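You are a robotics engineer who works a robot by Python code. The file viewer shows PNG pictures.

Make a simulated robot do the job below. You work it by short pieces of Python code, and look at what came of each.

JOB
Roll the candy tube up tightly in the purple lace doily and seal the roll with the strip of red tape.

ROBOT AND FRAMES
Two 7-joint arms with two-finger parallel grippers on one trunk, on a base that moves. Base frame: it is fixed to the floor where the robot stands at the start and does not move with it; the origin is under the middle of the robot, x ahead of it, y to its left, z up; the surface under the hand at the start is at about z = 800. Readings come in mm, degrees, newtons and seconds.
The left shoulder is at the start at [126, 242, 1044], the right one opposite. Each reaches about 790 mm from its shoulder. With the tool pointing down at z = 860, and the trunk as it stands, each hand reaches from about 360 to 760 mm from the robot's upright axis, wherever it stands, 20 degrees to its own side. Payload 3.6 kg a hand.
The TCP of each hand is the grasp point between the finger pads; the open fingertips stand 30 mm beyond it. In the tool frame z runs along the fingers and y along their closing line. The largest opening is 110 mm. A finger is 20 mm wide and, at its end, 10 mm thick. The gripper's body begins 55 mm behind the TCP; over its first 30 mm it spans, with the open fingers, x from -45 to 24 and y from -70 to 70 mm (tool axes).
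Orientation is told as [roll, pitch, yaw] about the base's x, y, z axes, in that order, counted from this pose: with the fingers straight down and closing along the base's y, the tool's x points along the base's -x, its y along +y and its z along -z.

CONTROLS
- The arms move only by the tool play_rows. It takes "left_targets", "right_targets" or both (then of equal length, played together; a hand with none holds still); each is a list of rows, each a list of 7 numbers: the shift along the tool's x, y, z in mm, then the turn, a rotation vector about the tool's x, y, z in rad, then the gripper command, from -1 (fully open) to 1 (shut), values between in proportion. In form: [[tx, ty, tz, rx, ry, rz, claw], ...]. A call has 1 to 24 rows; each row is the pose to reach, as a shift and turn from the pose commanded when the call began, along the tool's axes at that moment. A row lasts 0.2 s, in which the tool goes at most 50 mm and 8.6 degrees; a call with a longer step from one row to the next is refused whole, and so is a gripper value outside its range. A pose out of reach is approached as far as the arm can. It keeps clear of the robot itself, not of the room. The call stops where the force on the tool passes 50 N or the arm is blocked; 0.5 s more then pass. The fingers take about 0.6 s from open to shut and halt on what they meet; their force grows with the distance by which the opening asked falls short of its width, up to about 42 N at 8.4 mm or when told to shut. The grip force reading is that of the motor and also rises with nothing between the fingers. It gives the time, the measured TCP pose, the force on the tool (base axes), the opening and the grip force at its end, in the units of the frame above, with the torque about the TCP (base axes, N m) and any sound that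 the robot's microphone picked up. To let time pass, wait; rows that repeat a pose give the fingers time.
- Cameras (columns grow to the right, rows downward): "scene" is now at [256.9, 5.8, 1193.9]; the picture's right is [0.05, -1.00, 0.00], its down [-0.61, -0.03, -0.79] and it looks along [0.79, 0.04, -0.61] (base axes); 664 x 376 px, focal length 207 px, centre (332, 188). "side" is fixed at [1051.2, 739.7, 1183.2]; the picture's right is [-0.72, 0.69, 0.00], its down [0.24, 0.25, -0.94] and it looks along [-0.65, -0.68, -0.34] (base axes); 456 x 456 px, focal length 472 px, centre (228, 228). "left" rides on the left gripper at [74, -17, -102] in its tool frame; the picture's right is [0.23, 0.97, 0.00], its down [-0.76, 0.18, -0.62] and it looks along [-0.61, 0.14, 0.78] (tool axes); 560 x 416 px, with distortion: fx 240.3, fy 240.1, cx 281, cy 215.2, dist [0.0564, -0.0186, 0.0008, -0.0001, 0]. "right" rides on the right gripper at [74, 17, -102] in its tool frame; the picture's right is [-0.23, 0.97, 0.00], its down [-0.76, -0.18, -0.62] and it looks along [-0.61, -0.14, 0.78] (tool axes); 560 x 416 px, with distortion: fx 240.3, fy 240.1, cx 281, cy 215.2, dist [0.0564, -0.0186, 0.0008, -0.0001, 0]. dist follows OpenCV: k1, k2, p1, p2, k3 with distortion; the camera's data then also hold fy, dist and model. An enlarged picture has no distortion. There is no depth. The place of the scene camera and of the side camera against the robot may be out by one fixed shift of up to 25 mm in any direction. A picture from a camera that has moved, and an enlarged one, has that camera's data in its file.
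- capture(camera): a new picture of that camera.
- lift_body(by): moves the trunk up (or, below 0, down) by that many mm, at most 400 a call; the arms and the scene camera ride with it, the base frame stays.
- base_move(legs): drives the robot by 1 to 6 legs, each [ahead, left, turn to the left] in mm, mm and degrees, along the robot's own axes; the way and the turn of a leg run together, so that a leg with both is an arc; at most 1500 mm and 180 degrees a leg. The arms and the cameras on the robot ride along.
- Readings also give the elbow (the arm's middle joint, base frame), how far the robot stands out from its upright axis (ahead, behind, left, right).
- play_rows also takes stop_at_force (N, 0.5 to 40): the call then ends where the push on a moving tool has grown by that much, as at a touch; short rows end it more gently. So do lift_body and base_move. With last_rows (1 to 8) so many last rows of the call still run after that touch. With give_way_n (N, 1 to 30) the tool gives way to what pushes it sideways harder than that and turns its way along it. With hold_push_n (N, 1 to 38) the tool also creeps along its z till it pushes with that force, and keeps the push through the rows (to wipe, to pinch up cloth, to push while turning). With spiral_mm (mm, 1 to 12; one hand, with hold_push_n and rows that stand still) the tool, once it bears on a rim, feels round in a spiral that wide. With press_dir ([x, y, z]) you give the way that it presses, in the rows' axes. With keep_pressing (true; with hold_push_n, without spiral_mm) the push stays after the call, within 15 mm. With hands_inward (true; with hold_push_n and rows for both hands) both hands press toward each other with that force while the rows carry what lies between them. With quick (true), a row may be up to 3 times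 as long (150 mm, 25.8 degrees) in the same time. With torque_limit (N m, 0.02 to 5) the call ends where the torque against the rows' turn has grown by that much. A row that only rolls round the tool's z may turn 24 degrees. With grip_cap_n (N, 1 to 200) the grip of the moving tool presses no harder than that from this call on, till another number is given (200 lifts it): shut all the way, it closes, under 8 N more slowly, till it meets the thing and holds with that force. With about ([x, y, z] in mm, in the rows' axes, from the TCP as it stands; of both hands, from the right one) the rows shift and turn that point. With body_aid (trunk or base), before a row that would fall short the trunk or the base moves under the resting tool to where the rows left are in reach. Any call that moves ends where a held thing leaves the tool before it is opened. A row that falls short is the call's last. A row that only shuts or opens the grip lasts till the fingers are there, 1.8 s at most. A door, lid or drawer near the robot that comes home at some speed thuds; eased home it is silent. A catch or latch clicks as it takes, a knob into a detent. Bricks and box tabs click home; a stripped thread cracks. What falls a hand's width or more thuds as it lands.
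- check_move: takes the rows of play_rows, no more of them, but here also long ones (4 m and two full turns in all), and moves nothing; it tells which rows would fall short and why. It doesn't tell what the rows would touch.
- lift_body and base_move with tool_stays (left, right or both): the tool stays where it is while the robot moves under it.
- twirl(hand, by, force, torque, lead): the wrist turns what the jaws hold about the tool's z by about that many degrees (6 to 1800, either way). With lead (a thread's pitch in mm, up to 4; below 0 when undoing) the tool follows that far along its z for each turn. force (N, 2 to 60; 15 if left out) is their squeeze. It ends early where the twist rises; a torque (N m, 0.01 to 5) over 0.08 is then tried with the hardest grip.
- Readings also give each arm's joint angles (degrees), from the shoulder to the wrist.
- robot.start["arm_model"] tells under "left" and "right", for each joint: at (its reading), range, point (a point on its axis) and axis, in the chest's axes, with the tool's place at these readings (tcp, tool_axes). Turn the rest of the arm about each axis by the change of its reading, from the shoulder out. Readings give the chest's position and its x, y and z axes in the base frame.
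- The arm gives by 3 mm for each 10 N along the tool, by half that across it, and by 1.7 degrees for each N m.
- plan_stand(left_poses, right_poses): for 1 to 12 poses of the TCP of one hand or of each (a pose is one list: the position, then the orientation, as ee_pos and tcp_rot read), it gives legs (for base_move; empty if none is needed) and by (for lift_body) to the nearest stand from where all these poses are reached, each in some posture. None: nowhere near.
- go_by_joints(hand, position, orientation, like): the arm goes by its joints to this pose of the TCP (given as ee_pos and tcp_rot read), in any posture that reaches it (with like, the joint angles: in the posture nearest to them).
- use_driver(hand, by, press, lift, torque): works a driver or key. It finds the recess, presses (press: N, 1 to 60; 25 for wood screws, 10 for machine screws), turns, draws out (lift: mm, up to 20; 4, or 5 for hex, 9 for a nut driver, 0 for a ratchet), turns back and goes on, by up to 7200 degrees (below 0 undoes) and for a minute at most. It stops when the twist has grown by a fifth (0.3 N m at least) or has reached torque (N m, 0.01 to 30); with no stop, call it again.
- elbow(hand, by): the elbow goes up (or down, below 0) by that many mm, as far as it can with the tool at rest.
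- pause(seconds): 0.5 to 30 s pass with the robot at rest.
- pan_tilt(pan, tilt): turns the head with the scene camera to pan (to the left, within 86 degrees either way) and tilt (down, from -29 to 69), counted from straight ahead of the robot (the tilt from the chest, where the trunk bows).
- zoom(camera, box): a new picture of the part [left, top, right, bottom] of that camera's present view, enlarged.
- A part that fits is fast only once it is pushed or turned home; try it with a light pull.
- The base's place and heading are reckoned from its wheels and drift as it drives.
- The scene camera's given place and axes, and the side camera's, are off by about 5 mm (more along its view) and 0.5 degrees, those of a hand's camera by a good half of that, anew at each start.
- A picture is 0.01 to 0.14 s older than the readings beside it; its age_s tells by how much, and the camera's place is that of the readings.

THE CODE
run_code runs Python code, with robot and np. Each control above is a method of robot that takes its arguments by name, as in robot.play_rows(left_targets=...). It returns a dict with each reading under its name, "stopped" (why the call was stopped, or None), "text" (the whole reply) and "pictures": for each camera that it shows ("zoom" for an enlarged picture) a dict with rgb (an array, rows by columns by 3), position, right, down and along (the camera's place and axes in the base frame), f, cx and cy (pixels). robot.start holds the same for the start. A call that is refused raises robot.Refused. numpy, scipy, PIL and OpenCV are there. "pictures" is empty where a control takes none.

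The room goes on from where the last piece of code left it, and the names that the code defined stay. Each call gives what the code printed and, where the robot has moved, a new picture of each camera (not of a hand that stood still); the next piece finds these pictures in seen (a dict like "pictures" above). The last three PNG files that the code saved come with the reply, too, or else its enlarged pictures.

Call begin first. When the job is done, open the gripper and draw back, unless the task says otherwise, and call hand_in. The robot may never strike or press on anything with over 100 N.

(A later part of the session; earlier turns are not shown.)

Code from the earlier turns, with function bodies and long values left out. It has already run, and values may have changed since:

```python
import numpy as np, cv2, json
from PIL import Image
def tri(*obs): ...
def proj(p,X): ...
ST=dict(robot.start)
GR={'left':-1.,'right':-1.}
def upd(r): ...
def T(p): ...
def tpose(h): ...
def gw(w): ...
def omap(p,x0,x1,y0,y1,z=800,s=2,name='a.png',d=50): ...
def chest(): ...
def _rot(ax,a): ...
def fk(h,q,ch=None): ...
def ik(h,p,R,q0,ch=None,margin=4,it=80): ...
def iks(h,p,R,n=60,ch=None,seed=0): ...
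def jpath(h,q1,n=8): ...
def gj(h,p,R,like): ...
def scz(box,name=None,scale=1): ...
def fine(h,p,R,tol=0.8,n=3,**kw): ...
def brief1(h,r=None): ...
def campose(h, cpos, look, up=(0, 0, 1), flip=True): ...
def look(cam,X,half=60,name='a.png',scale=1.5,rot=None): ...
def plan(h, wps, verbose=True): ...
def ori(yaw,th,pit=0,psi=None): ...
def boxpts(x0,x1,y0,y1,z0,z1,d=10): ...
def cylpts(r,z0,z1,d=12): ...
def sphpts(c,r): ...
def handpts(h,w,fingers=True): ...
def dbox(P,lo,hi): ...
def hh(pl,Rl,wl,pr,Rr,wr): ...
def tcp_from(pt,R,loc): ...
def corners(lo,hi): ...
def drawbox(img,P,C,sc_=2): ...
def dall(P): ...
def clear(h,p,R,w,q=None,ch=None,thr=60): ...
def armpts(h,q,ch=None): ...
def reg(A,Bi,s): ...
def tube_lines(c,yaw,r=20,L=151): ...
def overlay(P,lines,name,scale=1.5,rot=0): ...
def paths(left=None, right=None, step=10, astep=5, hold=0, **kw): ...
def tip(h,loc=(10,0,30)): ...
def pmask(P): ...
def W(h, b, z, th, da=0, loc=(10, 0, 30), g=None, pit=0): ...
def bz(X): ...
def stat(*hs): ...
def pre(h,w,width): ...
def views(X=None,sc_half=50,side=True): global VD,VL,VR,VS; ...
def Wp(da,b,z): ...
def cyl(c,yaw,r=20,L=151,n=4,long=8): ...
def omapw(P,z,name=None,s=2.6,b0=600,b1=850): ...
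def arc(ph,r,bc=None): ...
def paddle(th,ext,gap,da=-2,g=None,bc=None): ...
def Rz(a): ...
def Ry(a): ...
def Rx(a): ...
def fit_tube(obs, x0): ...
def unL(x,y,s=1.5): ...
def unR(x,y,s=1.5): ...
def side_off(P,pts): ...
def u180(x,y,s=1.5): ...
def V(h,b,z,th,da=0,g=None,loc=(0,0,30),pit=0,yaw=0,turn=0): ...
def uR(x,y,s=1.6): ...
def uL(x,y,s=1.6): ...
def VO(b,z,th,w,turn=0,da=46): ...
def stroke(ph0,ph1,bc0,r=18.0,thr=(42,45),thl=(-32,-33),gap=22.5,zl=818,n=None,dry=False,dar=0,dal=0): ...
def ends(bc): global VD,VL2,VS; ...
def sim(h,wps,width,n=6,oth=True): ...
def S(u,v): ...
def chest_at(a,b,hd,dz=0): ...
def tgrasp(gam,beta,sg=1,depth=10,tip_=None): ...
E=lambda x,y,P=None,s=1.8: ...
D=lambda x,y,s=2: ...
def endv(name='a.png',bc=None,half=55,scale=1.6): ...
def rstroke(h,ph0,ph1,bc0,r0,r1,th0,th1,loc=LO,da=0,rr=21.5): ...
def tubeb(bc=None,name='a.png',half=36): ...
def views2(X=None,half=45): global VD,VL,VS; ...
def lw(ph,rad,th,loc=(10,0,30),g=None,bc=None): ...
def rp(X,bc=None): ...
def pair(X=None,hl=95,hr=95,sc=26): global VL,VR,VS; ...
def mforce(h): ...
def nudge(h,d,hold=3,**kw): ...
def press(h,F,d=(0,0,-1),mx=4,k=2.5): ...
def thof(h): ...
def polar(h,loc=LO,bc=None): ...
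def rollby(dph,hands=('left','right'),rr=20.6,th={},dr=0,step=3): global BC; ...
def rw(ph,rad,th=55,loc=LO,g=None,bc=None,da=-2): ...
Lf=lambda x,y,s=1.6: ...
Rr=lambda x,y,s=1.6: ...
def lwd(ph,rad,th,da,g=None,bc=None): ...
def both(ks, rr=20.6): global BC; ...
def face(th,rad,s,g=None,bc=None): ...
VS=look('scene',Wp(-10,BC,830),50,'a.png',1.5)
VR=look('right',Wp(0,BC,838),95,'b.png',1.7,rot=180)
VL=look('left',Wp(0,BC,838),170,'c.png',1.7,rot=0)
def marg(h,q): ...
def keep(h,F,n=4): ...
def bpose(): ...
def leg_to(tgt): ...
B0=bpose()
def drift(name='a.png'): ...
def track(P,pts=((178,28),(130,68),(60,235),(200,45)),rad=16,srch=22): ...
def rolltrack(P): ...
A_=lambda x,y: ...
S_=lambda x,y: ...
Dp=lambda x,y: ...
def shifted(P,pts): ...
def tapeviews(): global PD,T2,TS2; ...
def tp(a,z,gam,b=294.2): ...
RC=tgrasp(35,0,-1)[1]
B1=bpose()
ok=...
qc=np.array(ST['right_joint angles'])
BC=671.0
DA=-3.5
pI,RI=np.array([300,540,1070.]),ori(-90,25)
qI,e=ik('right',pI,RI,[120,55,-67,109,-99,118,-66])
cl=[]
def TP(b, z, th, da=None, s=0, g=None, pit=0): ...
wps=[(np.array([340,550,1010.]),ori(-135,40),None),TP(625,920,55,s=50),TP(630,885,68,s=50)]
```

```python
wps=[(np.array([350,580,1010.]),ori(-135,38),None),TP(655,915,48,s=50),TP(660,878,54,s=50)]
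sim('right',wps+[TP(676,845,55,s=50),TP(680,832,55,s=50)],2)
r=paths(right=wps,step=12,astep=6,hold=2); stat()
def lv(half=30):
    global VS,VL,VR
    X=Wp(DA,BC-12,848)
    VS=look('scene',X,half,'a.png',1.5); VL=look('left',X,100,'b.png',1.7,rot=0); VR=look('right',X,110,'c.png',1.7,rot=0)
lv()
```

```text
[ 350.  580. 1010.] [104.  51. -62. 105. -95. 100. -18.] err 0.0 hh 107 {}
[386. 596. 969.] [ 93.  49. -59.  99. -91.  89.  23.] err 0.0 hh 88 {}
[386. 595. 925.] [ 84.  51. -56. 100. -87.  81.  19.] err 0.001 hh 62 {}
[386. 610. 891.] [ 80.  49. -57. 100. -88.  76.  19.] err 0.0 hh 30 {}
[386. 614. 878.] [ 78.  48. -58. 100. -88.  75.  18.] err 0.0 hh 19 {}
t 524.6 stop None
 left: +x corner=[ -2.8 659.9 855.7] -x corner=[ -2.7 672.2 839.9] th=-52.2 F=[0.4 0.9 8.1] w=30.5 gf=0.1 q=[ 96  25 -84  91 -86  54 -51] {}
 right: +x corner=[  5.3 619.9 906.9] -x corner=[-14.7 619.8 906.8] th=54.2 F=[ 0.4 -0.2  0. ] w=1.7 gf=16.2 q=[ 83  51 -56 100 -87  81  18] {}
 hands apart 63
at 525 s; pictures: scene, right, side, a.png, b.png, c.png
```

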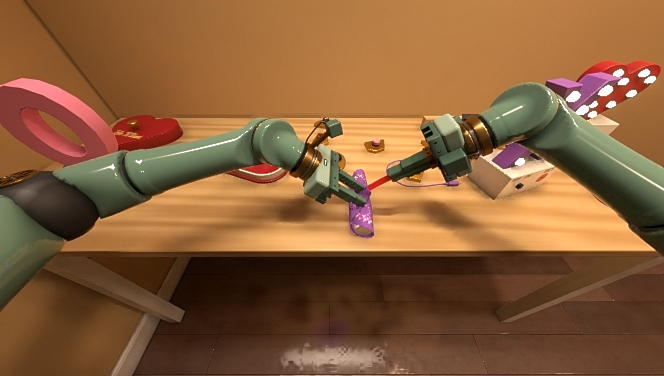

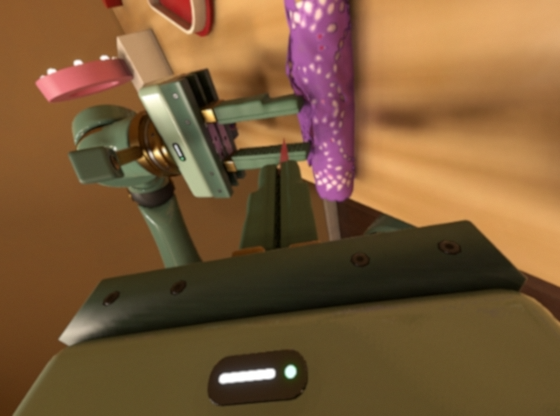

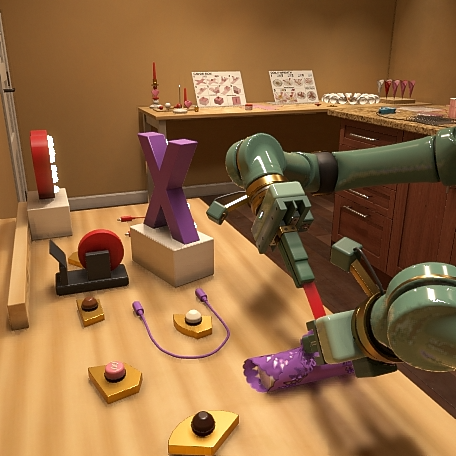

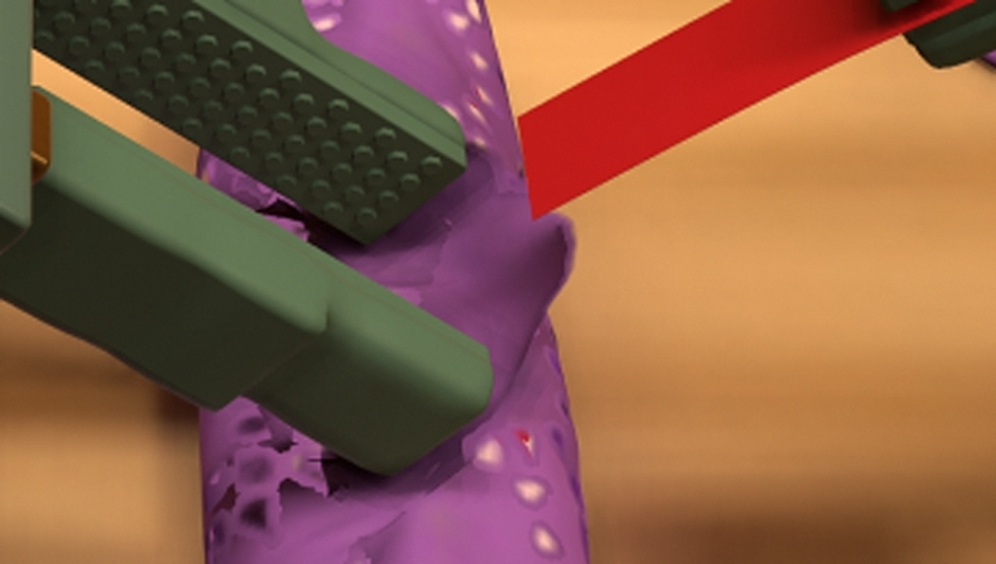

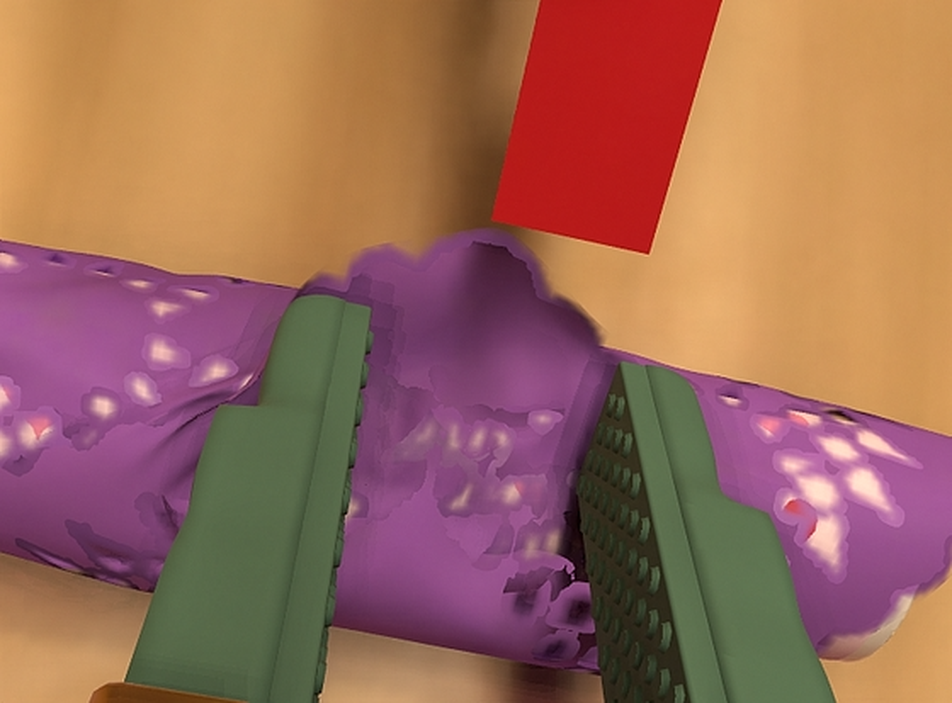

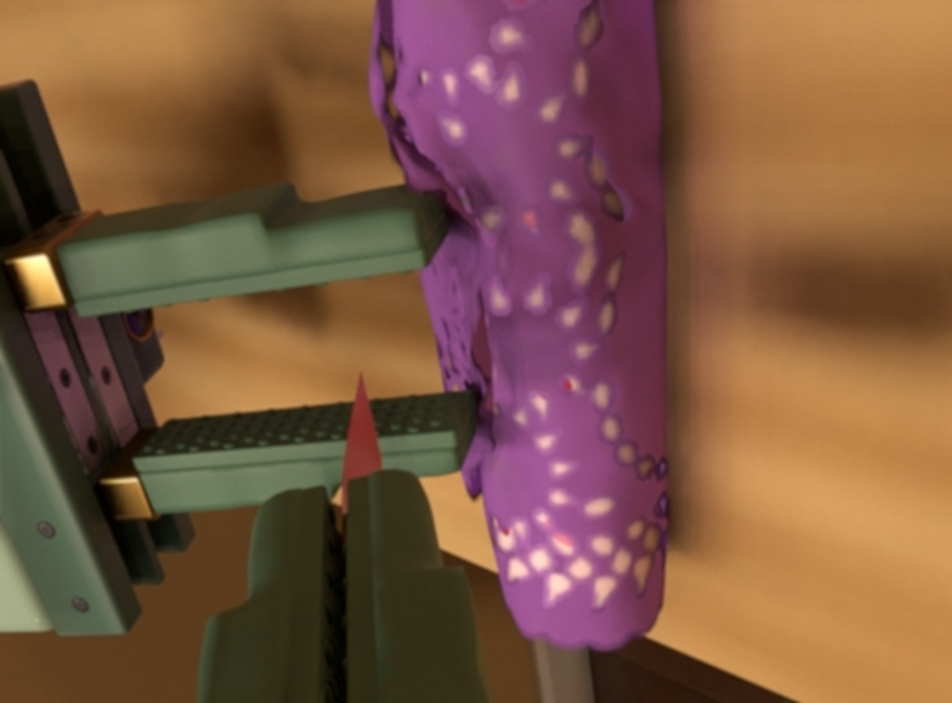

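```python
Lf=lambda x,y,s=1.7:(VL,x/s,y/s); Rr=lambda x,y,s=1.7:(VR,x/s,y/s)
print(tpose('left')[1].round(2))
Ff=tip('left',(10,-15.2,30)); Fn=tip('left',(10,15.2,30)); print(bz(Ff),bz(Fn),proj(VS,[Ff,Fn])*1.5,proj(VL,[Ff,Fn])*1.7,proj(VR,[Ff,Fn])*1.7)
S2=shifted(VS,[(Ff,466/1.5,162/1.5)]); L2=shifted(VL,[(Ff,368/1.7,305/1.7),(Fn,622/1.7,363/1.7)])
S_=lambda x,y:(S2,x/1.5,y/1.5); L_=lambda x,y:(L2,x/1.7,y/1.7)
for n,o in [('tape far',(S_(519,117),L_(492,220))),('tape near',(S_(533,218),L_(650,254))),('tail tip',(S_(566,216),L_(500,232))),('tail sh',(S_(573,262),L_(548,290))),('tail far',(S_(520,192),L_(425,262))),('holes',(S_(420,296),L_(480,440)))]:
    X,e=tri(*o); print(n,rp(X,672),e)
print('tape near w/ right',rp(tri(L_(650,254),Rr(361,373))[0],672),'nominal',bz(tip('right',(0,0,80))))
```

```text
[[-0.  -1.  -0. ]
 [-0.6  0.  -0.8]
 [ 0.8 -0.  -0.6]]
[ 12.4 659.9 855.7] [-18.  660.  855.7] [[485.8 152.6]
 [509.1 325.3]] [[361.2 303.2]
 [596.2 353.7]] [[430.1 276.4]
 [456.9 432.3]]
shift [ 0.6 -2.5  1.2]
shift [ 2.1 -0.4 -0.2]
tape far da 2.0 b 656.1 z 874.3 r 55.9 phi 163 [0.3, 0.3]
tape near da -16.1 b 656.4 z 875.0 r 56.5 phi 164 [0.3, 0.3]
tail tip da -0.9 b 648.6 z 859.8 r 45.5 phi 149 [0.4, 0.4]
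tail sh da -8.0 b 650.5 z 856.9 r 42.1 phi 149 [2.3, 2.3]
tail far da 7.4 b 652.9 z 855.7 r 39.9 phi 151 [0.6, 0.6]
holes da -3.6 b 668.3 z 846.1 r 25.6 phi 172 [2.1, 2.1]
tape near w/ right da -6.9 b 660.3 z 876.3 r 56.8 phi 168 nominal [ -4.8 660.4 877.6]
at 525 s; pictures: none, as the robot has not moved
```

```python
BC=672; DT=-0.3
wps=[TP(664,866,50,DT,50),TP(670,854,48,DT,50)]
sim('right',wps+[TP(673,840,48,DT,50)],2)
r=paths(right=wps,step=4,hold=2); print(bz(tip('right',(0,0,80))))
lv()
```

```text
[389. 603. 917.] [ 86.  49. -59.  99. -91.  82.  21.] err 0.0 hh 54 {}
[389. 611. 908.] [ 86.  48. -60. 100. -93.  82.  22.] err 0.0 hh 41 {}
[389. 614. 894.] [ 85.  47. -61. 100. -94.  81.  22.] err 0.0 hh 30 {}
[  0.6 669.5 854.5]
at 527 s; pictures: scene, right, side, a.png, b.png, c.png
```

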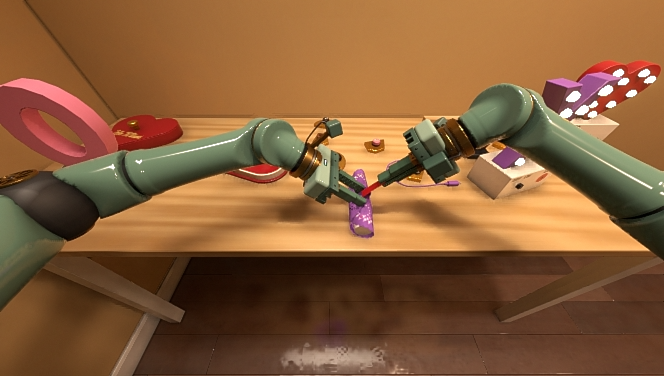

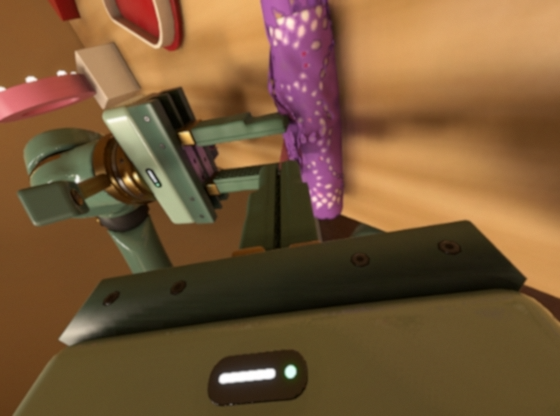

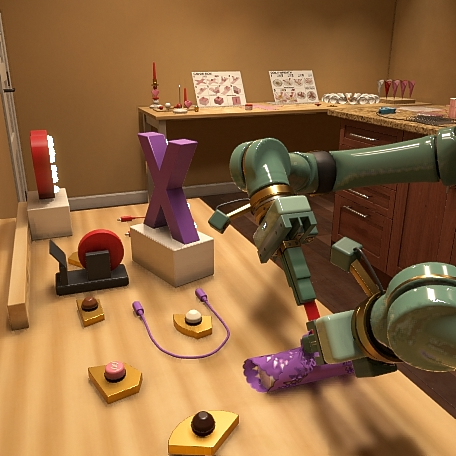

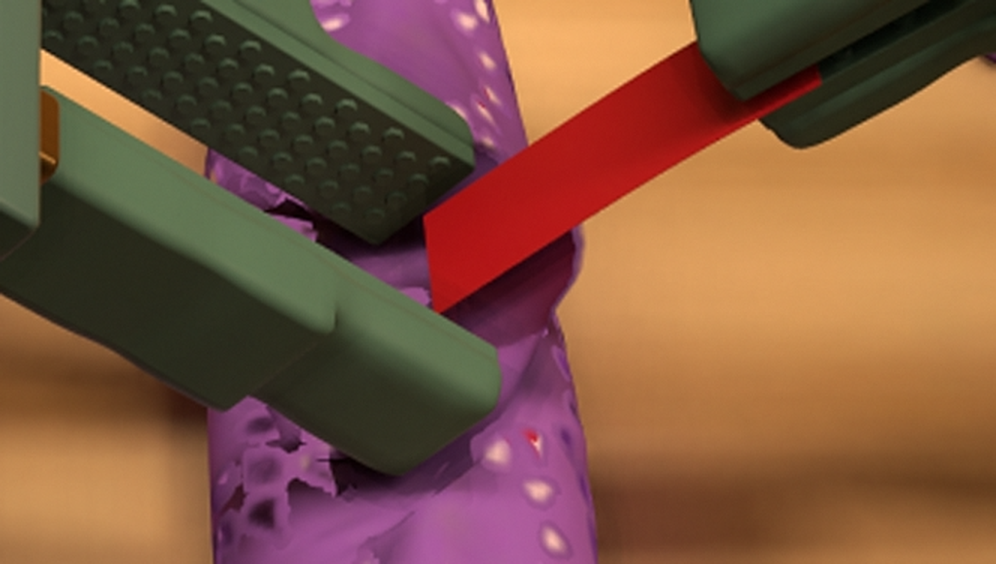

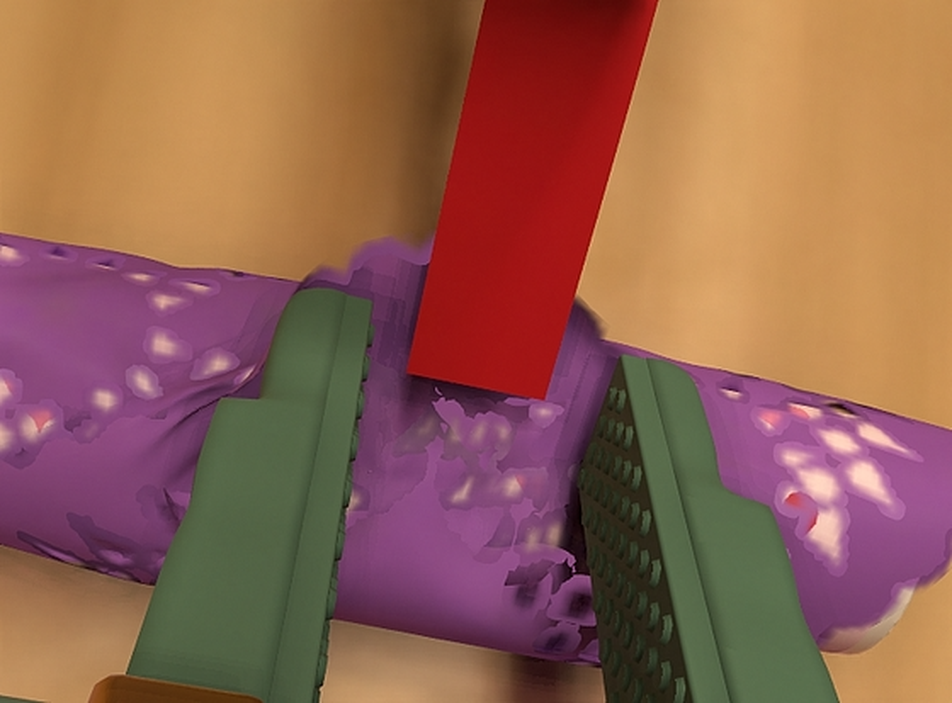

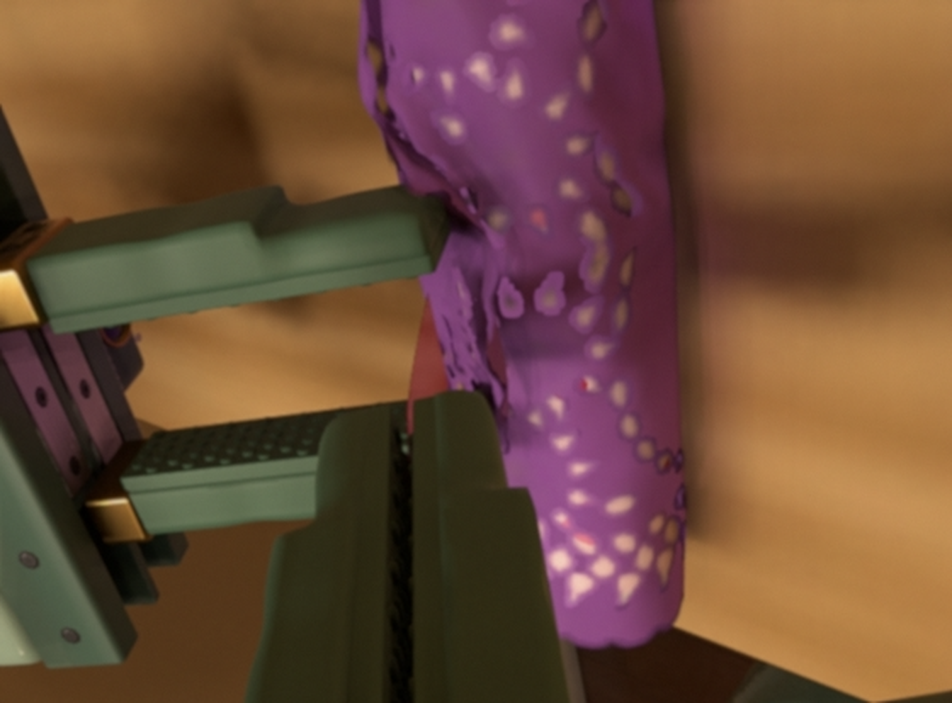

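```python
def cal():
    global S2,L2
    Ff=tip('left',(10,-15.2,30))
    S2=dict(VS); S2['position']=VS['position']+[0.6,-2.5,1.2]; L2=dict(VL); L2['position']=VL['position']+[2.1,-.4,-.2]
cal()
for n,o in [('tape far',(S_(424,215),L_(408,373))),('tape near',(S_(437,315),L_(545,399)))]:
    X,e=tri(*o); print(n,rp(X,672),e)
r=paths(right=[TP(674.5,850,48,DT-1,50),TP(675.5,843,48,DT-1,50)],step=2,hold=3); print(bz(tip('right',(0,0,80))),mforce('right'))
lv()
```

```text
tape far da 7.1 b 666.4 z 851.1 r 30.9 phi 170 [0.0, 0.0]
tape near da -10.9 b 666.3 z 851.5 r 31.3 phi 170 [0.0, 0.0]
[ -1.1 676.1 843.5] [-0.1  0.2 -0.1]
at 529 s; pictures: scene, right, side, a.png, b.png, c.png
```

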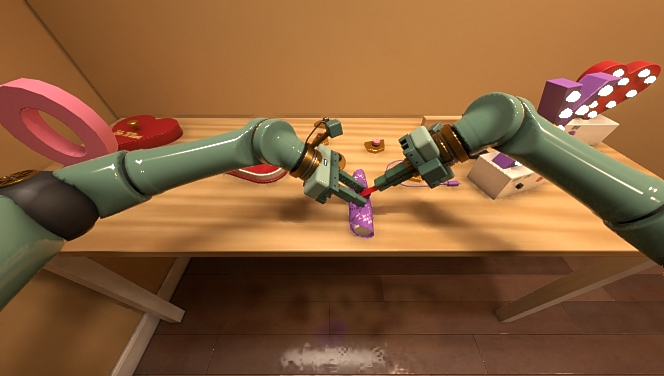

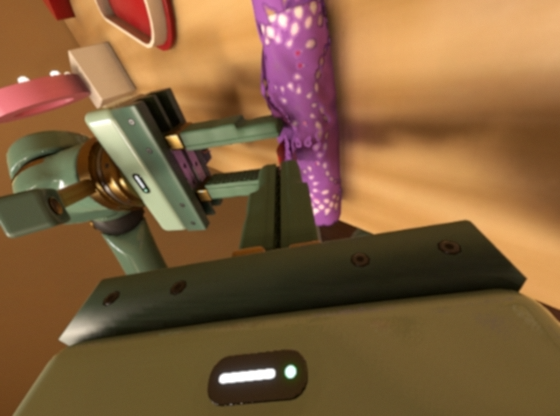

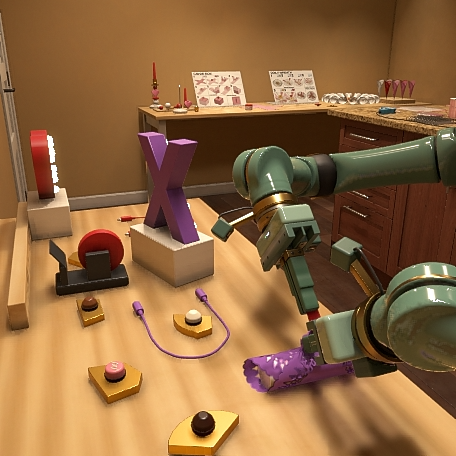

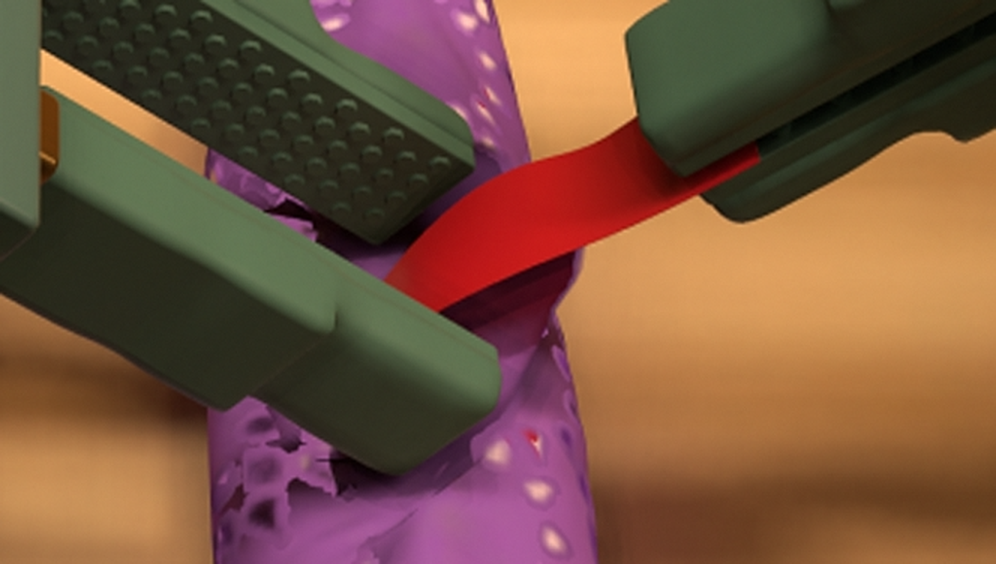

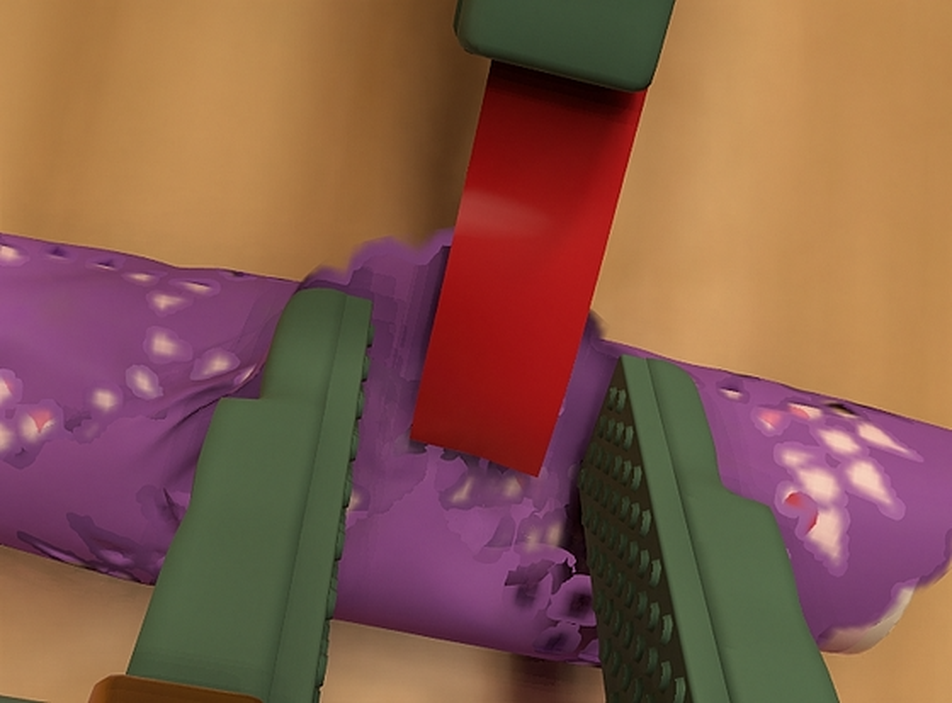

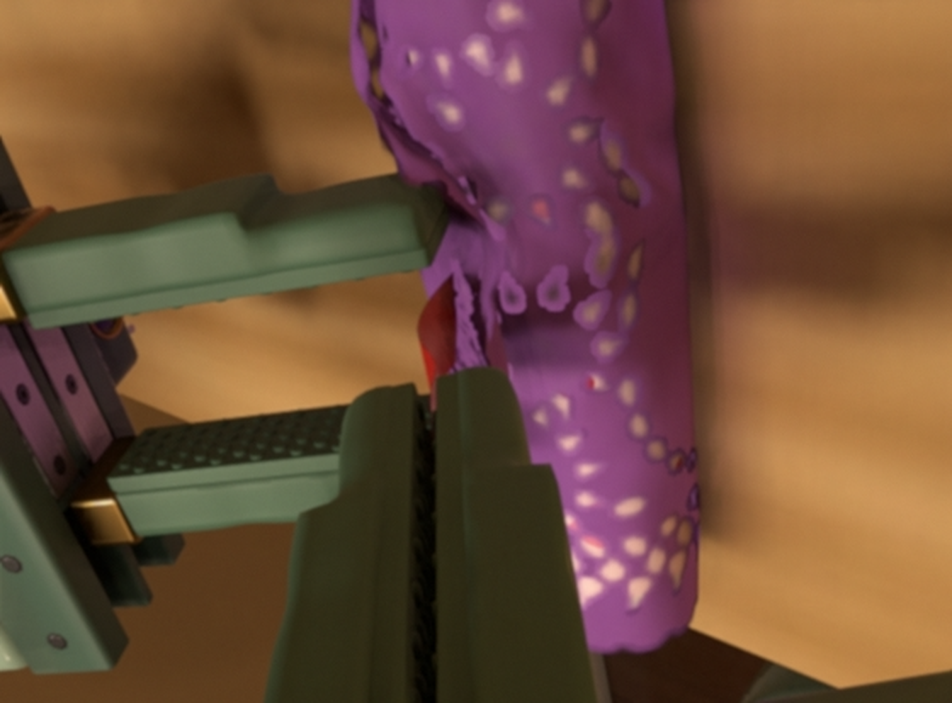

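```python
EB,EZ=672,846
def lay(ang,ch,th): return TP(EB-ch*np.cos(np.radians(ang)),EZ+ch*np.sin(np.radians(ang)),th,DT-1,0)
wps=[lay(36,47,52),lay(27,47.3,57)]
sim('right',wps+[lay(10,47,62),lay(0,47,62)],2)
r=paths(right=wps,step=2,astep=2,hold=3,stop_at_force=3); print(r['stopped'],bz(tip('right',(0,0,30))),mforce('right'))
lv()
```

```text
[388. 610. 892.] [ 82.  48. -58. 100. -91.  78.  20.] err 0.0 hh 30 {}
[388. 605. 884.] [ 77.  49. -56.  99. -86.  76.  15.] err 0.0 hh 32 {}
[388. 599. 868.] [ 72.  50. -53.  97. -81.  73.  10.] err 0.0 hh 30 {'cable': 28, 'Xlet': 33, 'tab': 37}
[388. 599. 860.] [ 71.  50. -53.  97. -81.  73.   9.] err 0.0 hh 30 {'cable': 21, 'Xlet': 33, 'tab': 29, 'choc2': 39}
None [ -1.8 629.1 867.6] [0.1 0.3 0.2]
at 532 s; pictures: scene, right, side, a.png, b.png, c.png
```

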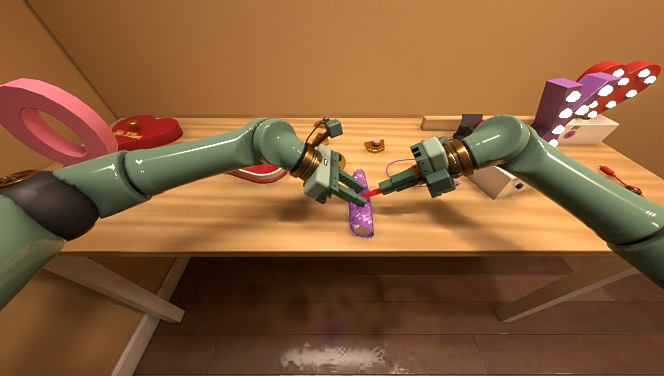

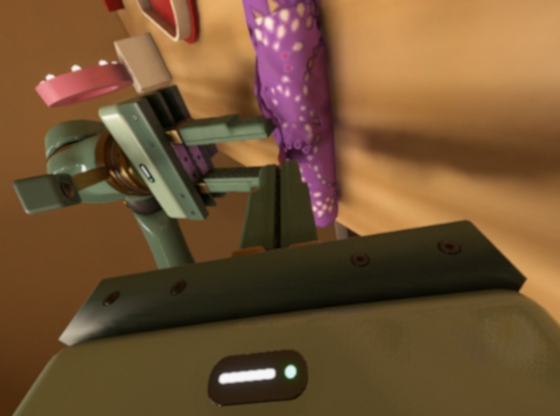

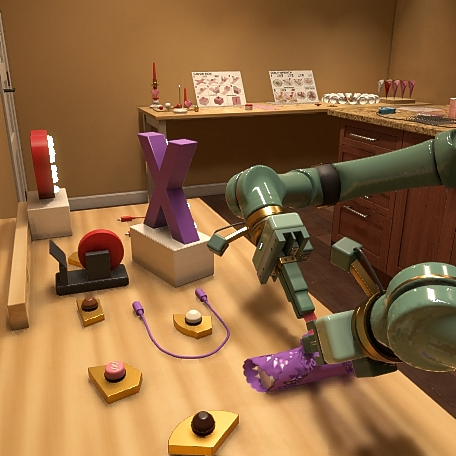

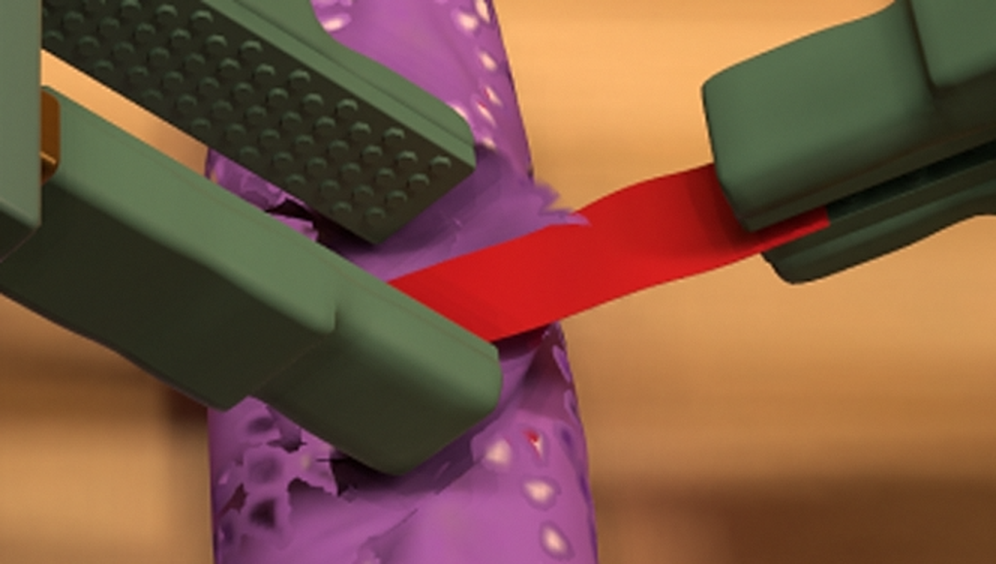

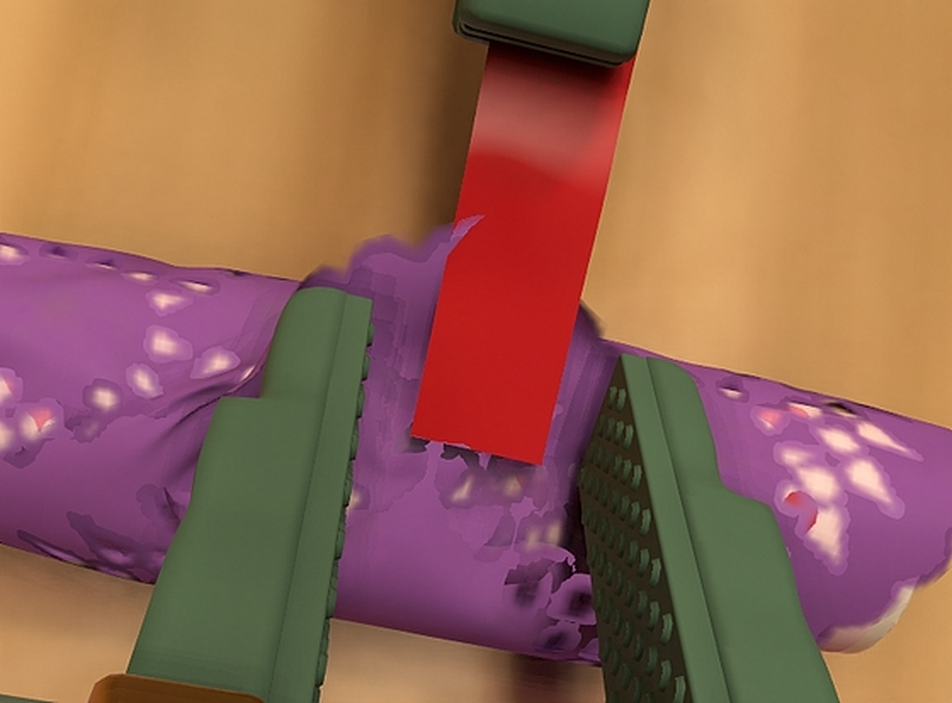

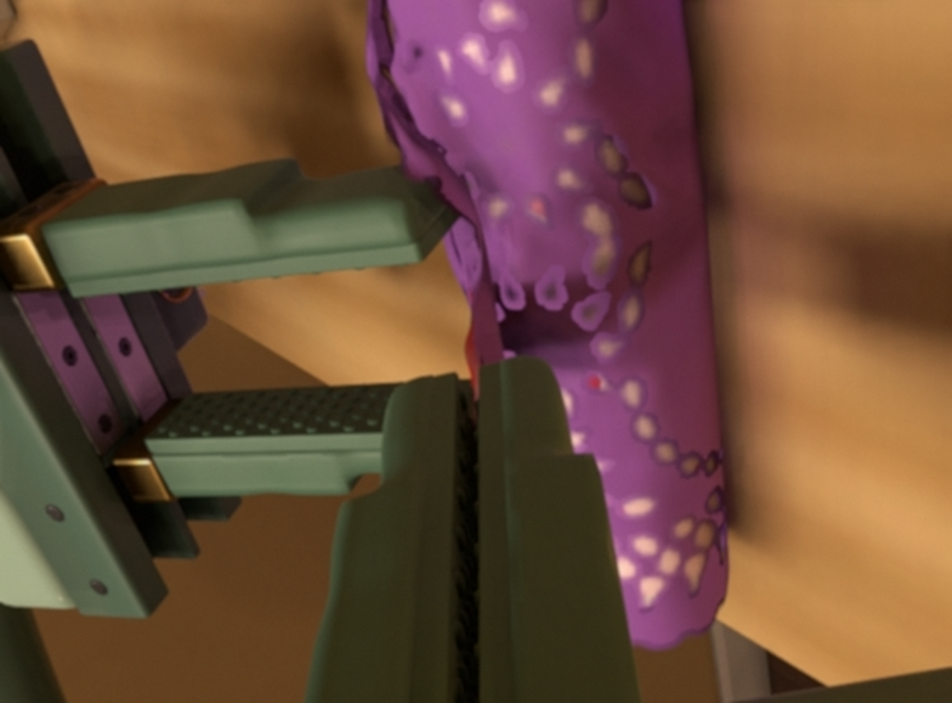

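```python
def snap(half=30):
    X=Wp(DA,BC-16,848); return np.asarray(look('scene',X,half,None)['rgb']).astype(np.uint8), np.asarray(look('left',X,90,None)['rgb']).astype(np.uint8)
fr=[]
for w in [lay(17,47.3,60),lay(6,47,62),lay(25,47,57),lay(37,47,52)]:
    r=paths(right=[w],step=2,astep=2,hold=3,stop_at_force=3); print(r['stopped'],bz(tip('right',(0,0,30))),mforce('right')); fr.append(snap())
    if r['stopped']: break
def mosaic(ims,name,cols=2):
    while len(ims)%cols: ims=ims+[np.zeros_like(ims[0])]
    Image.fromarray(np.vstack([np.hstack(ims[i:i+cols]) for i in range(0,len(ims),cols)])).save(name)
mosaic([f[0] for f in fr],'a.png'); mosaic([f[1] for f in fr],'b.png')
```

```text
None [ -1.7 626.5 858.8] [-0.8  0.2  0.1]
None [ -1.  624.4 851.7] [-0.7  0.3  0. ]
None [  0.7 629.7 865.1] [-0.3  0.1 -0.1]
None [ -2.6 635.4 874.7] [ 0.6  0.9 -1.1]
at 540 s; pictures: scene, right, side, a.png, b.png
```

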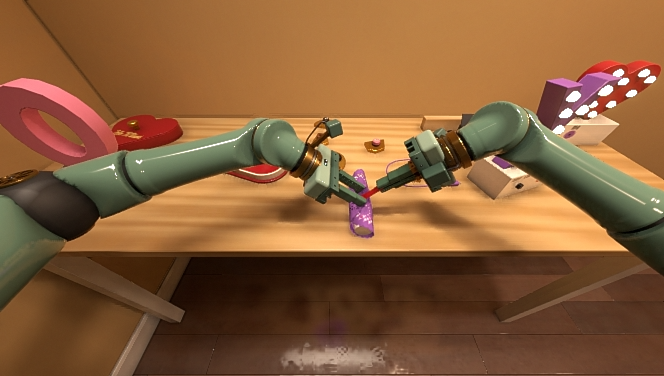

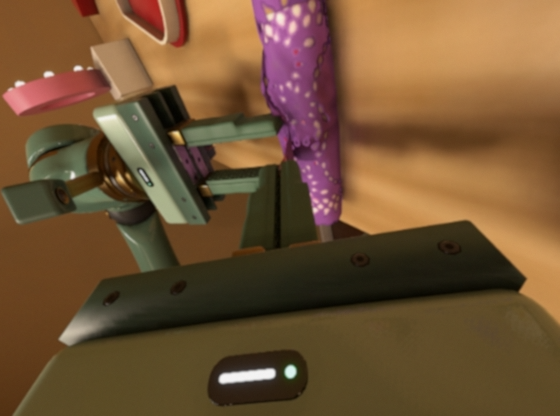

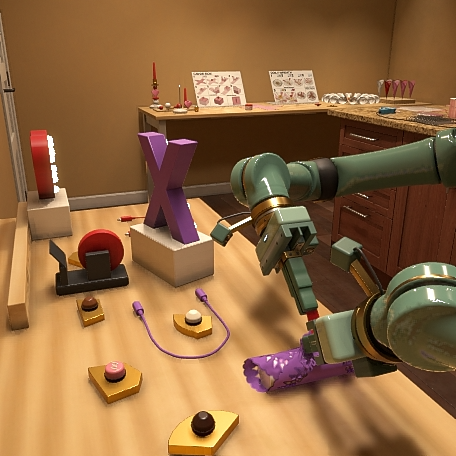

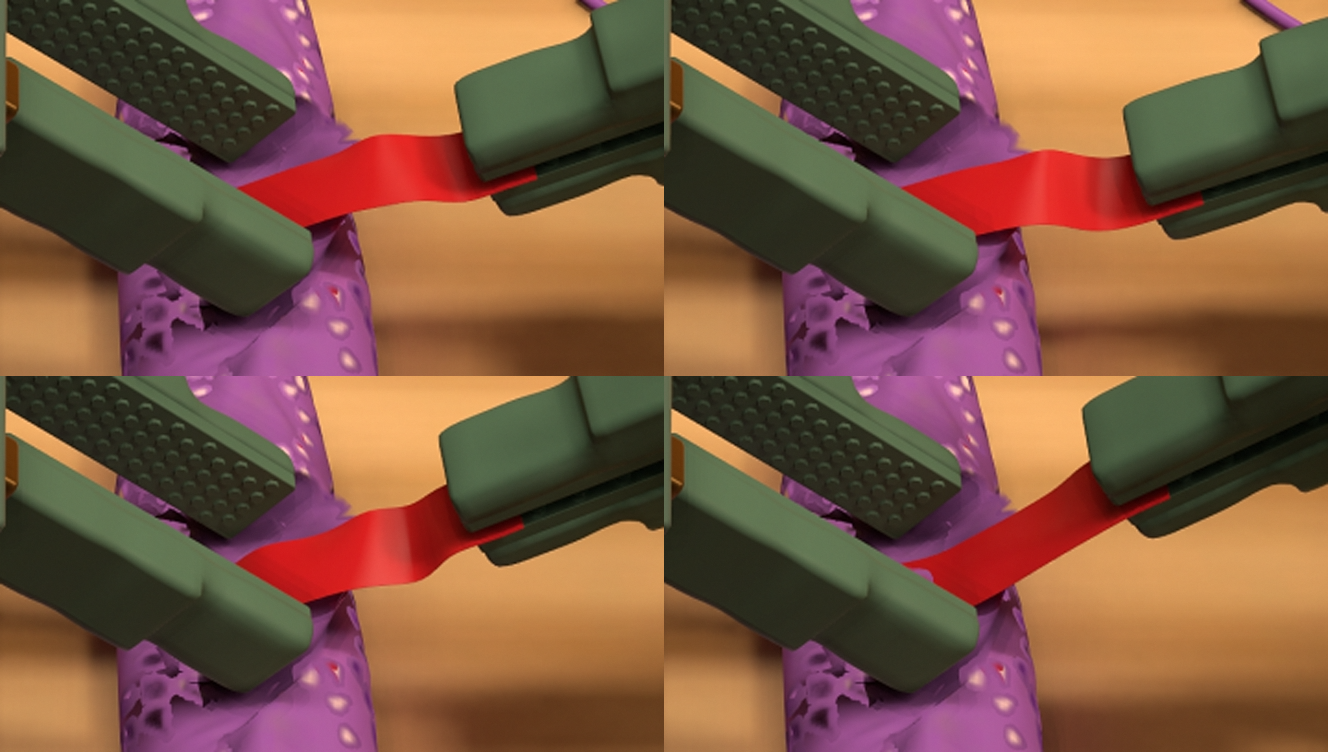

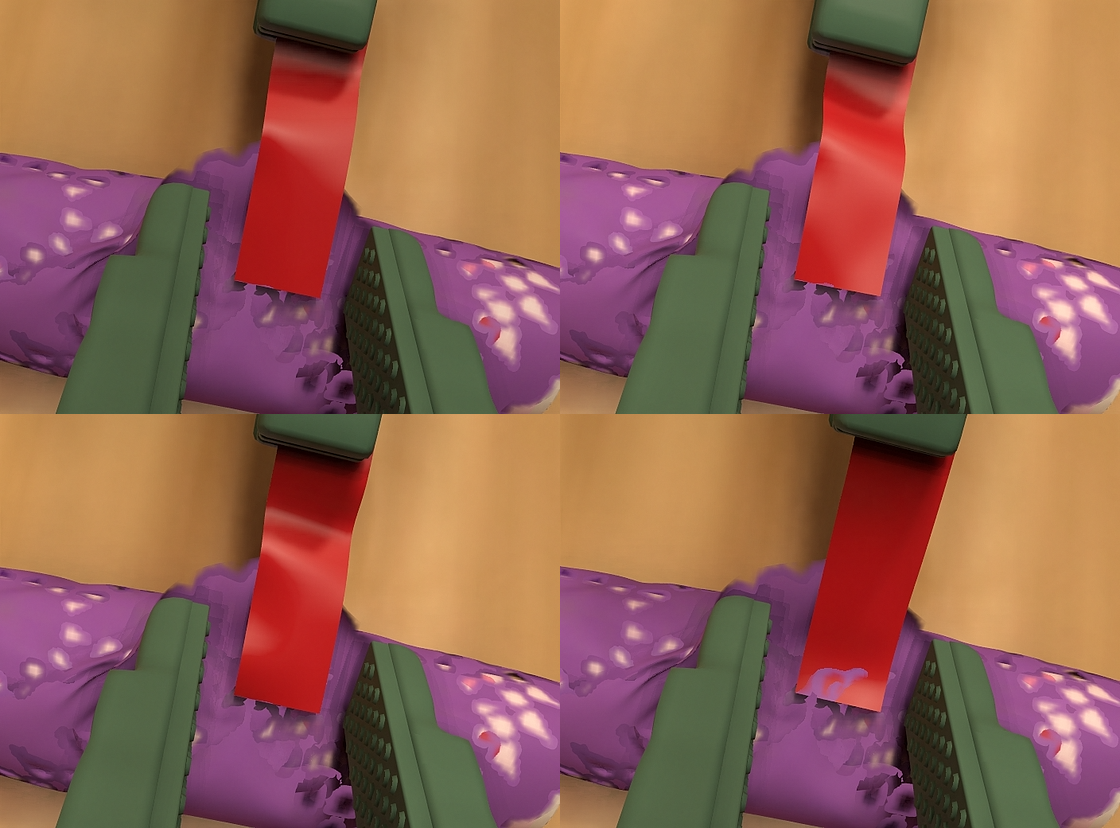

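```python
r=paths(right=[lay(22,47.6,58),lay(14,47.6,61),lay(22,47.6,59)],step=2,astep=2,hold=1,stop_at_force=3); print(r['stopped'],bz(tip('right',(0,0,30))))
fr=[snap()]
r=upd(robot.play_rows(right_targets=[[0,0,0,0,0,0,float(gw(w))] for w in(5,8,11,14,14,14)])); GR['right']=gw(14)
print(ST['right_grip_width'],mforce('right')); fr.append(snap())
mosaic([f[0] for f in fr],'a.png'); mosaic([f[1] for f in fr],'b.png')
VR=look('right',tip('right',(0,0,40)),80,'c.png',1.5,rot=0)
```

```text
None [ -2.7 627.3 864.2]
13.9 [ 0.   0.3 -0.3]
at 546 s; pictures: scene, right, side, a.png, b.png, c.png
```

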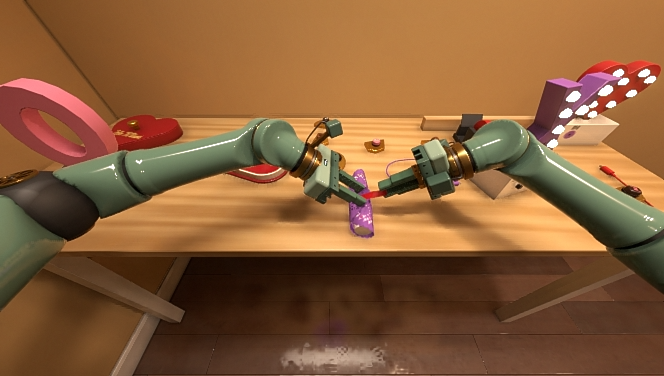

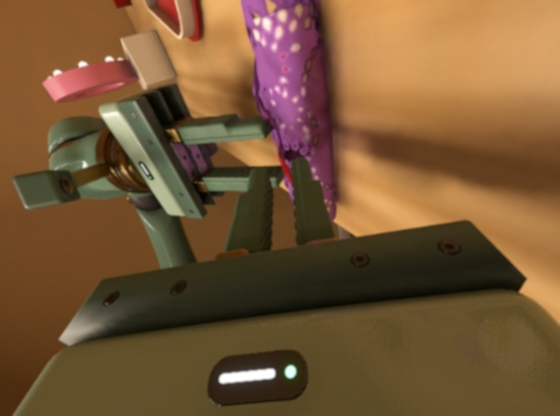

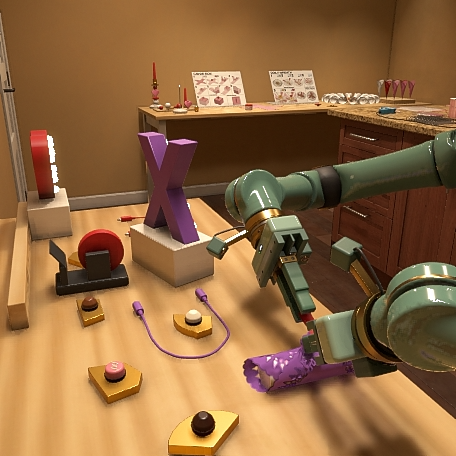

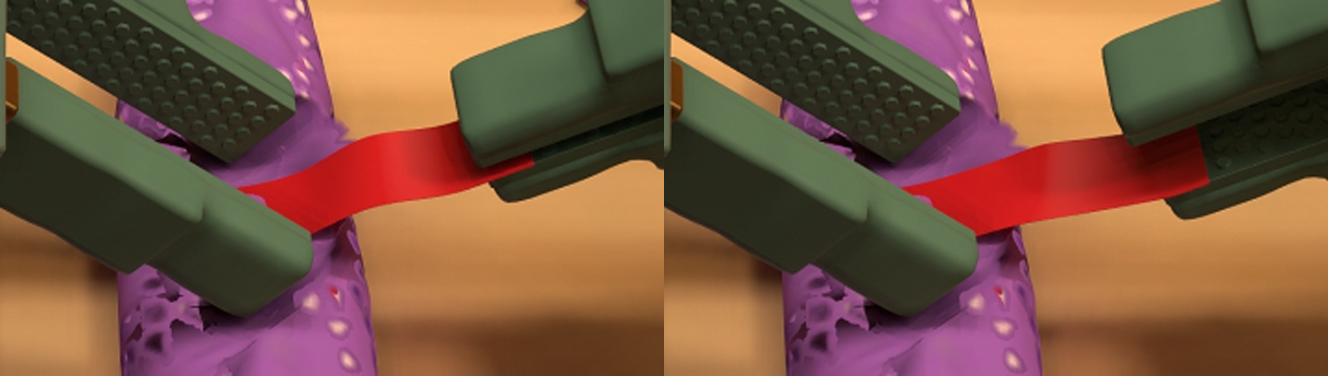

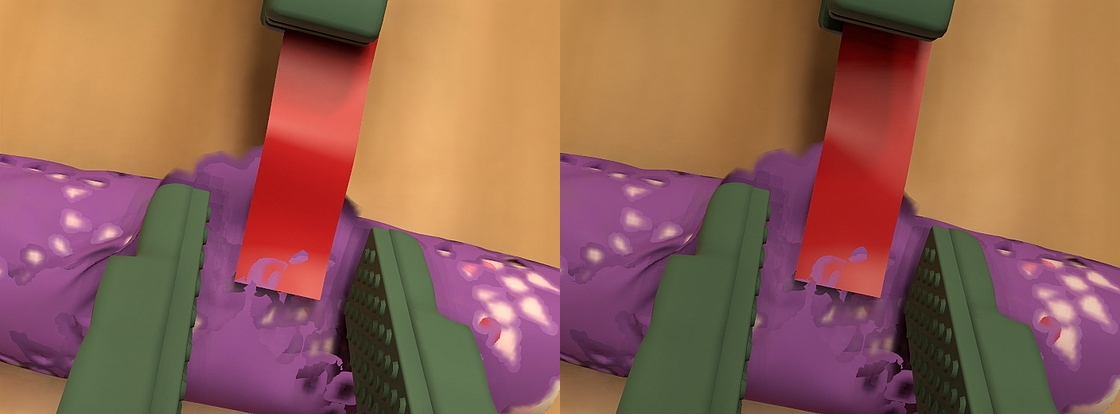

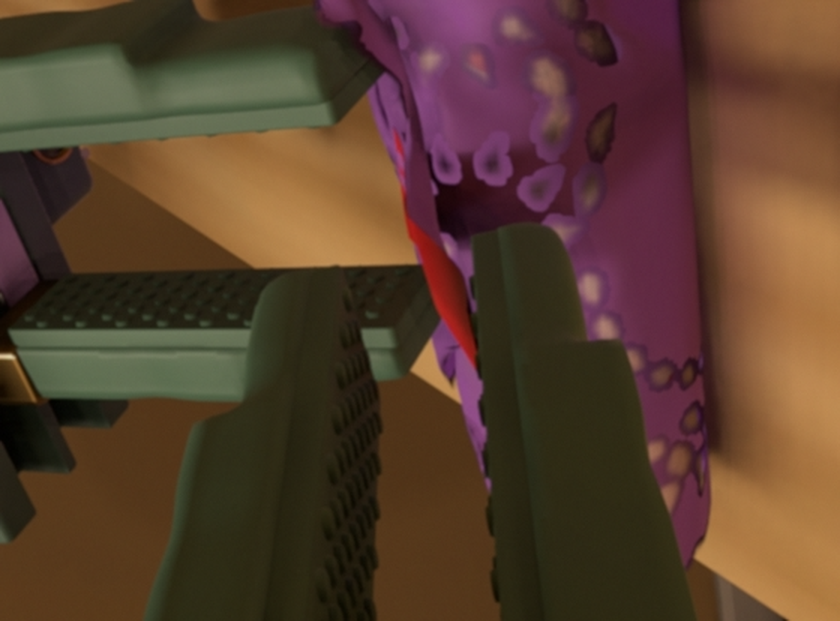

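```python
r=upd(robot.play_rows(right_targets=[[0,0,0,0,0,0,float(gw(w))] for w in(18,22,26,30,30,30)])); GR['right']=gw(30)
print(ST['right_grip_width'],mforce('right')); fr=[snap()]
Image.fromarray(fr[0][0]).resize((996,564),Image.LANCZOS).save('a.png')
VR=look('right',tip('right',(0,0,40)),80,'c.png',1.5,rot=0)
```

```text
29.8 [-0.2  0.6 -0.2]
at 548 s; pictures: scene, right, side, a.png, c.png
```

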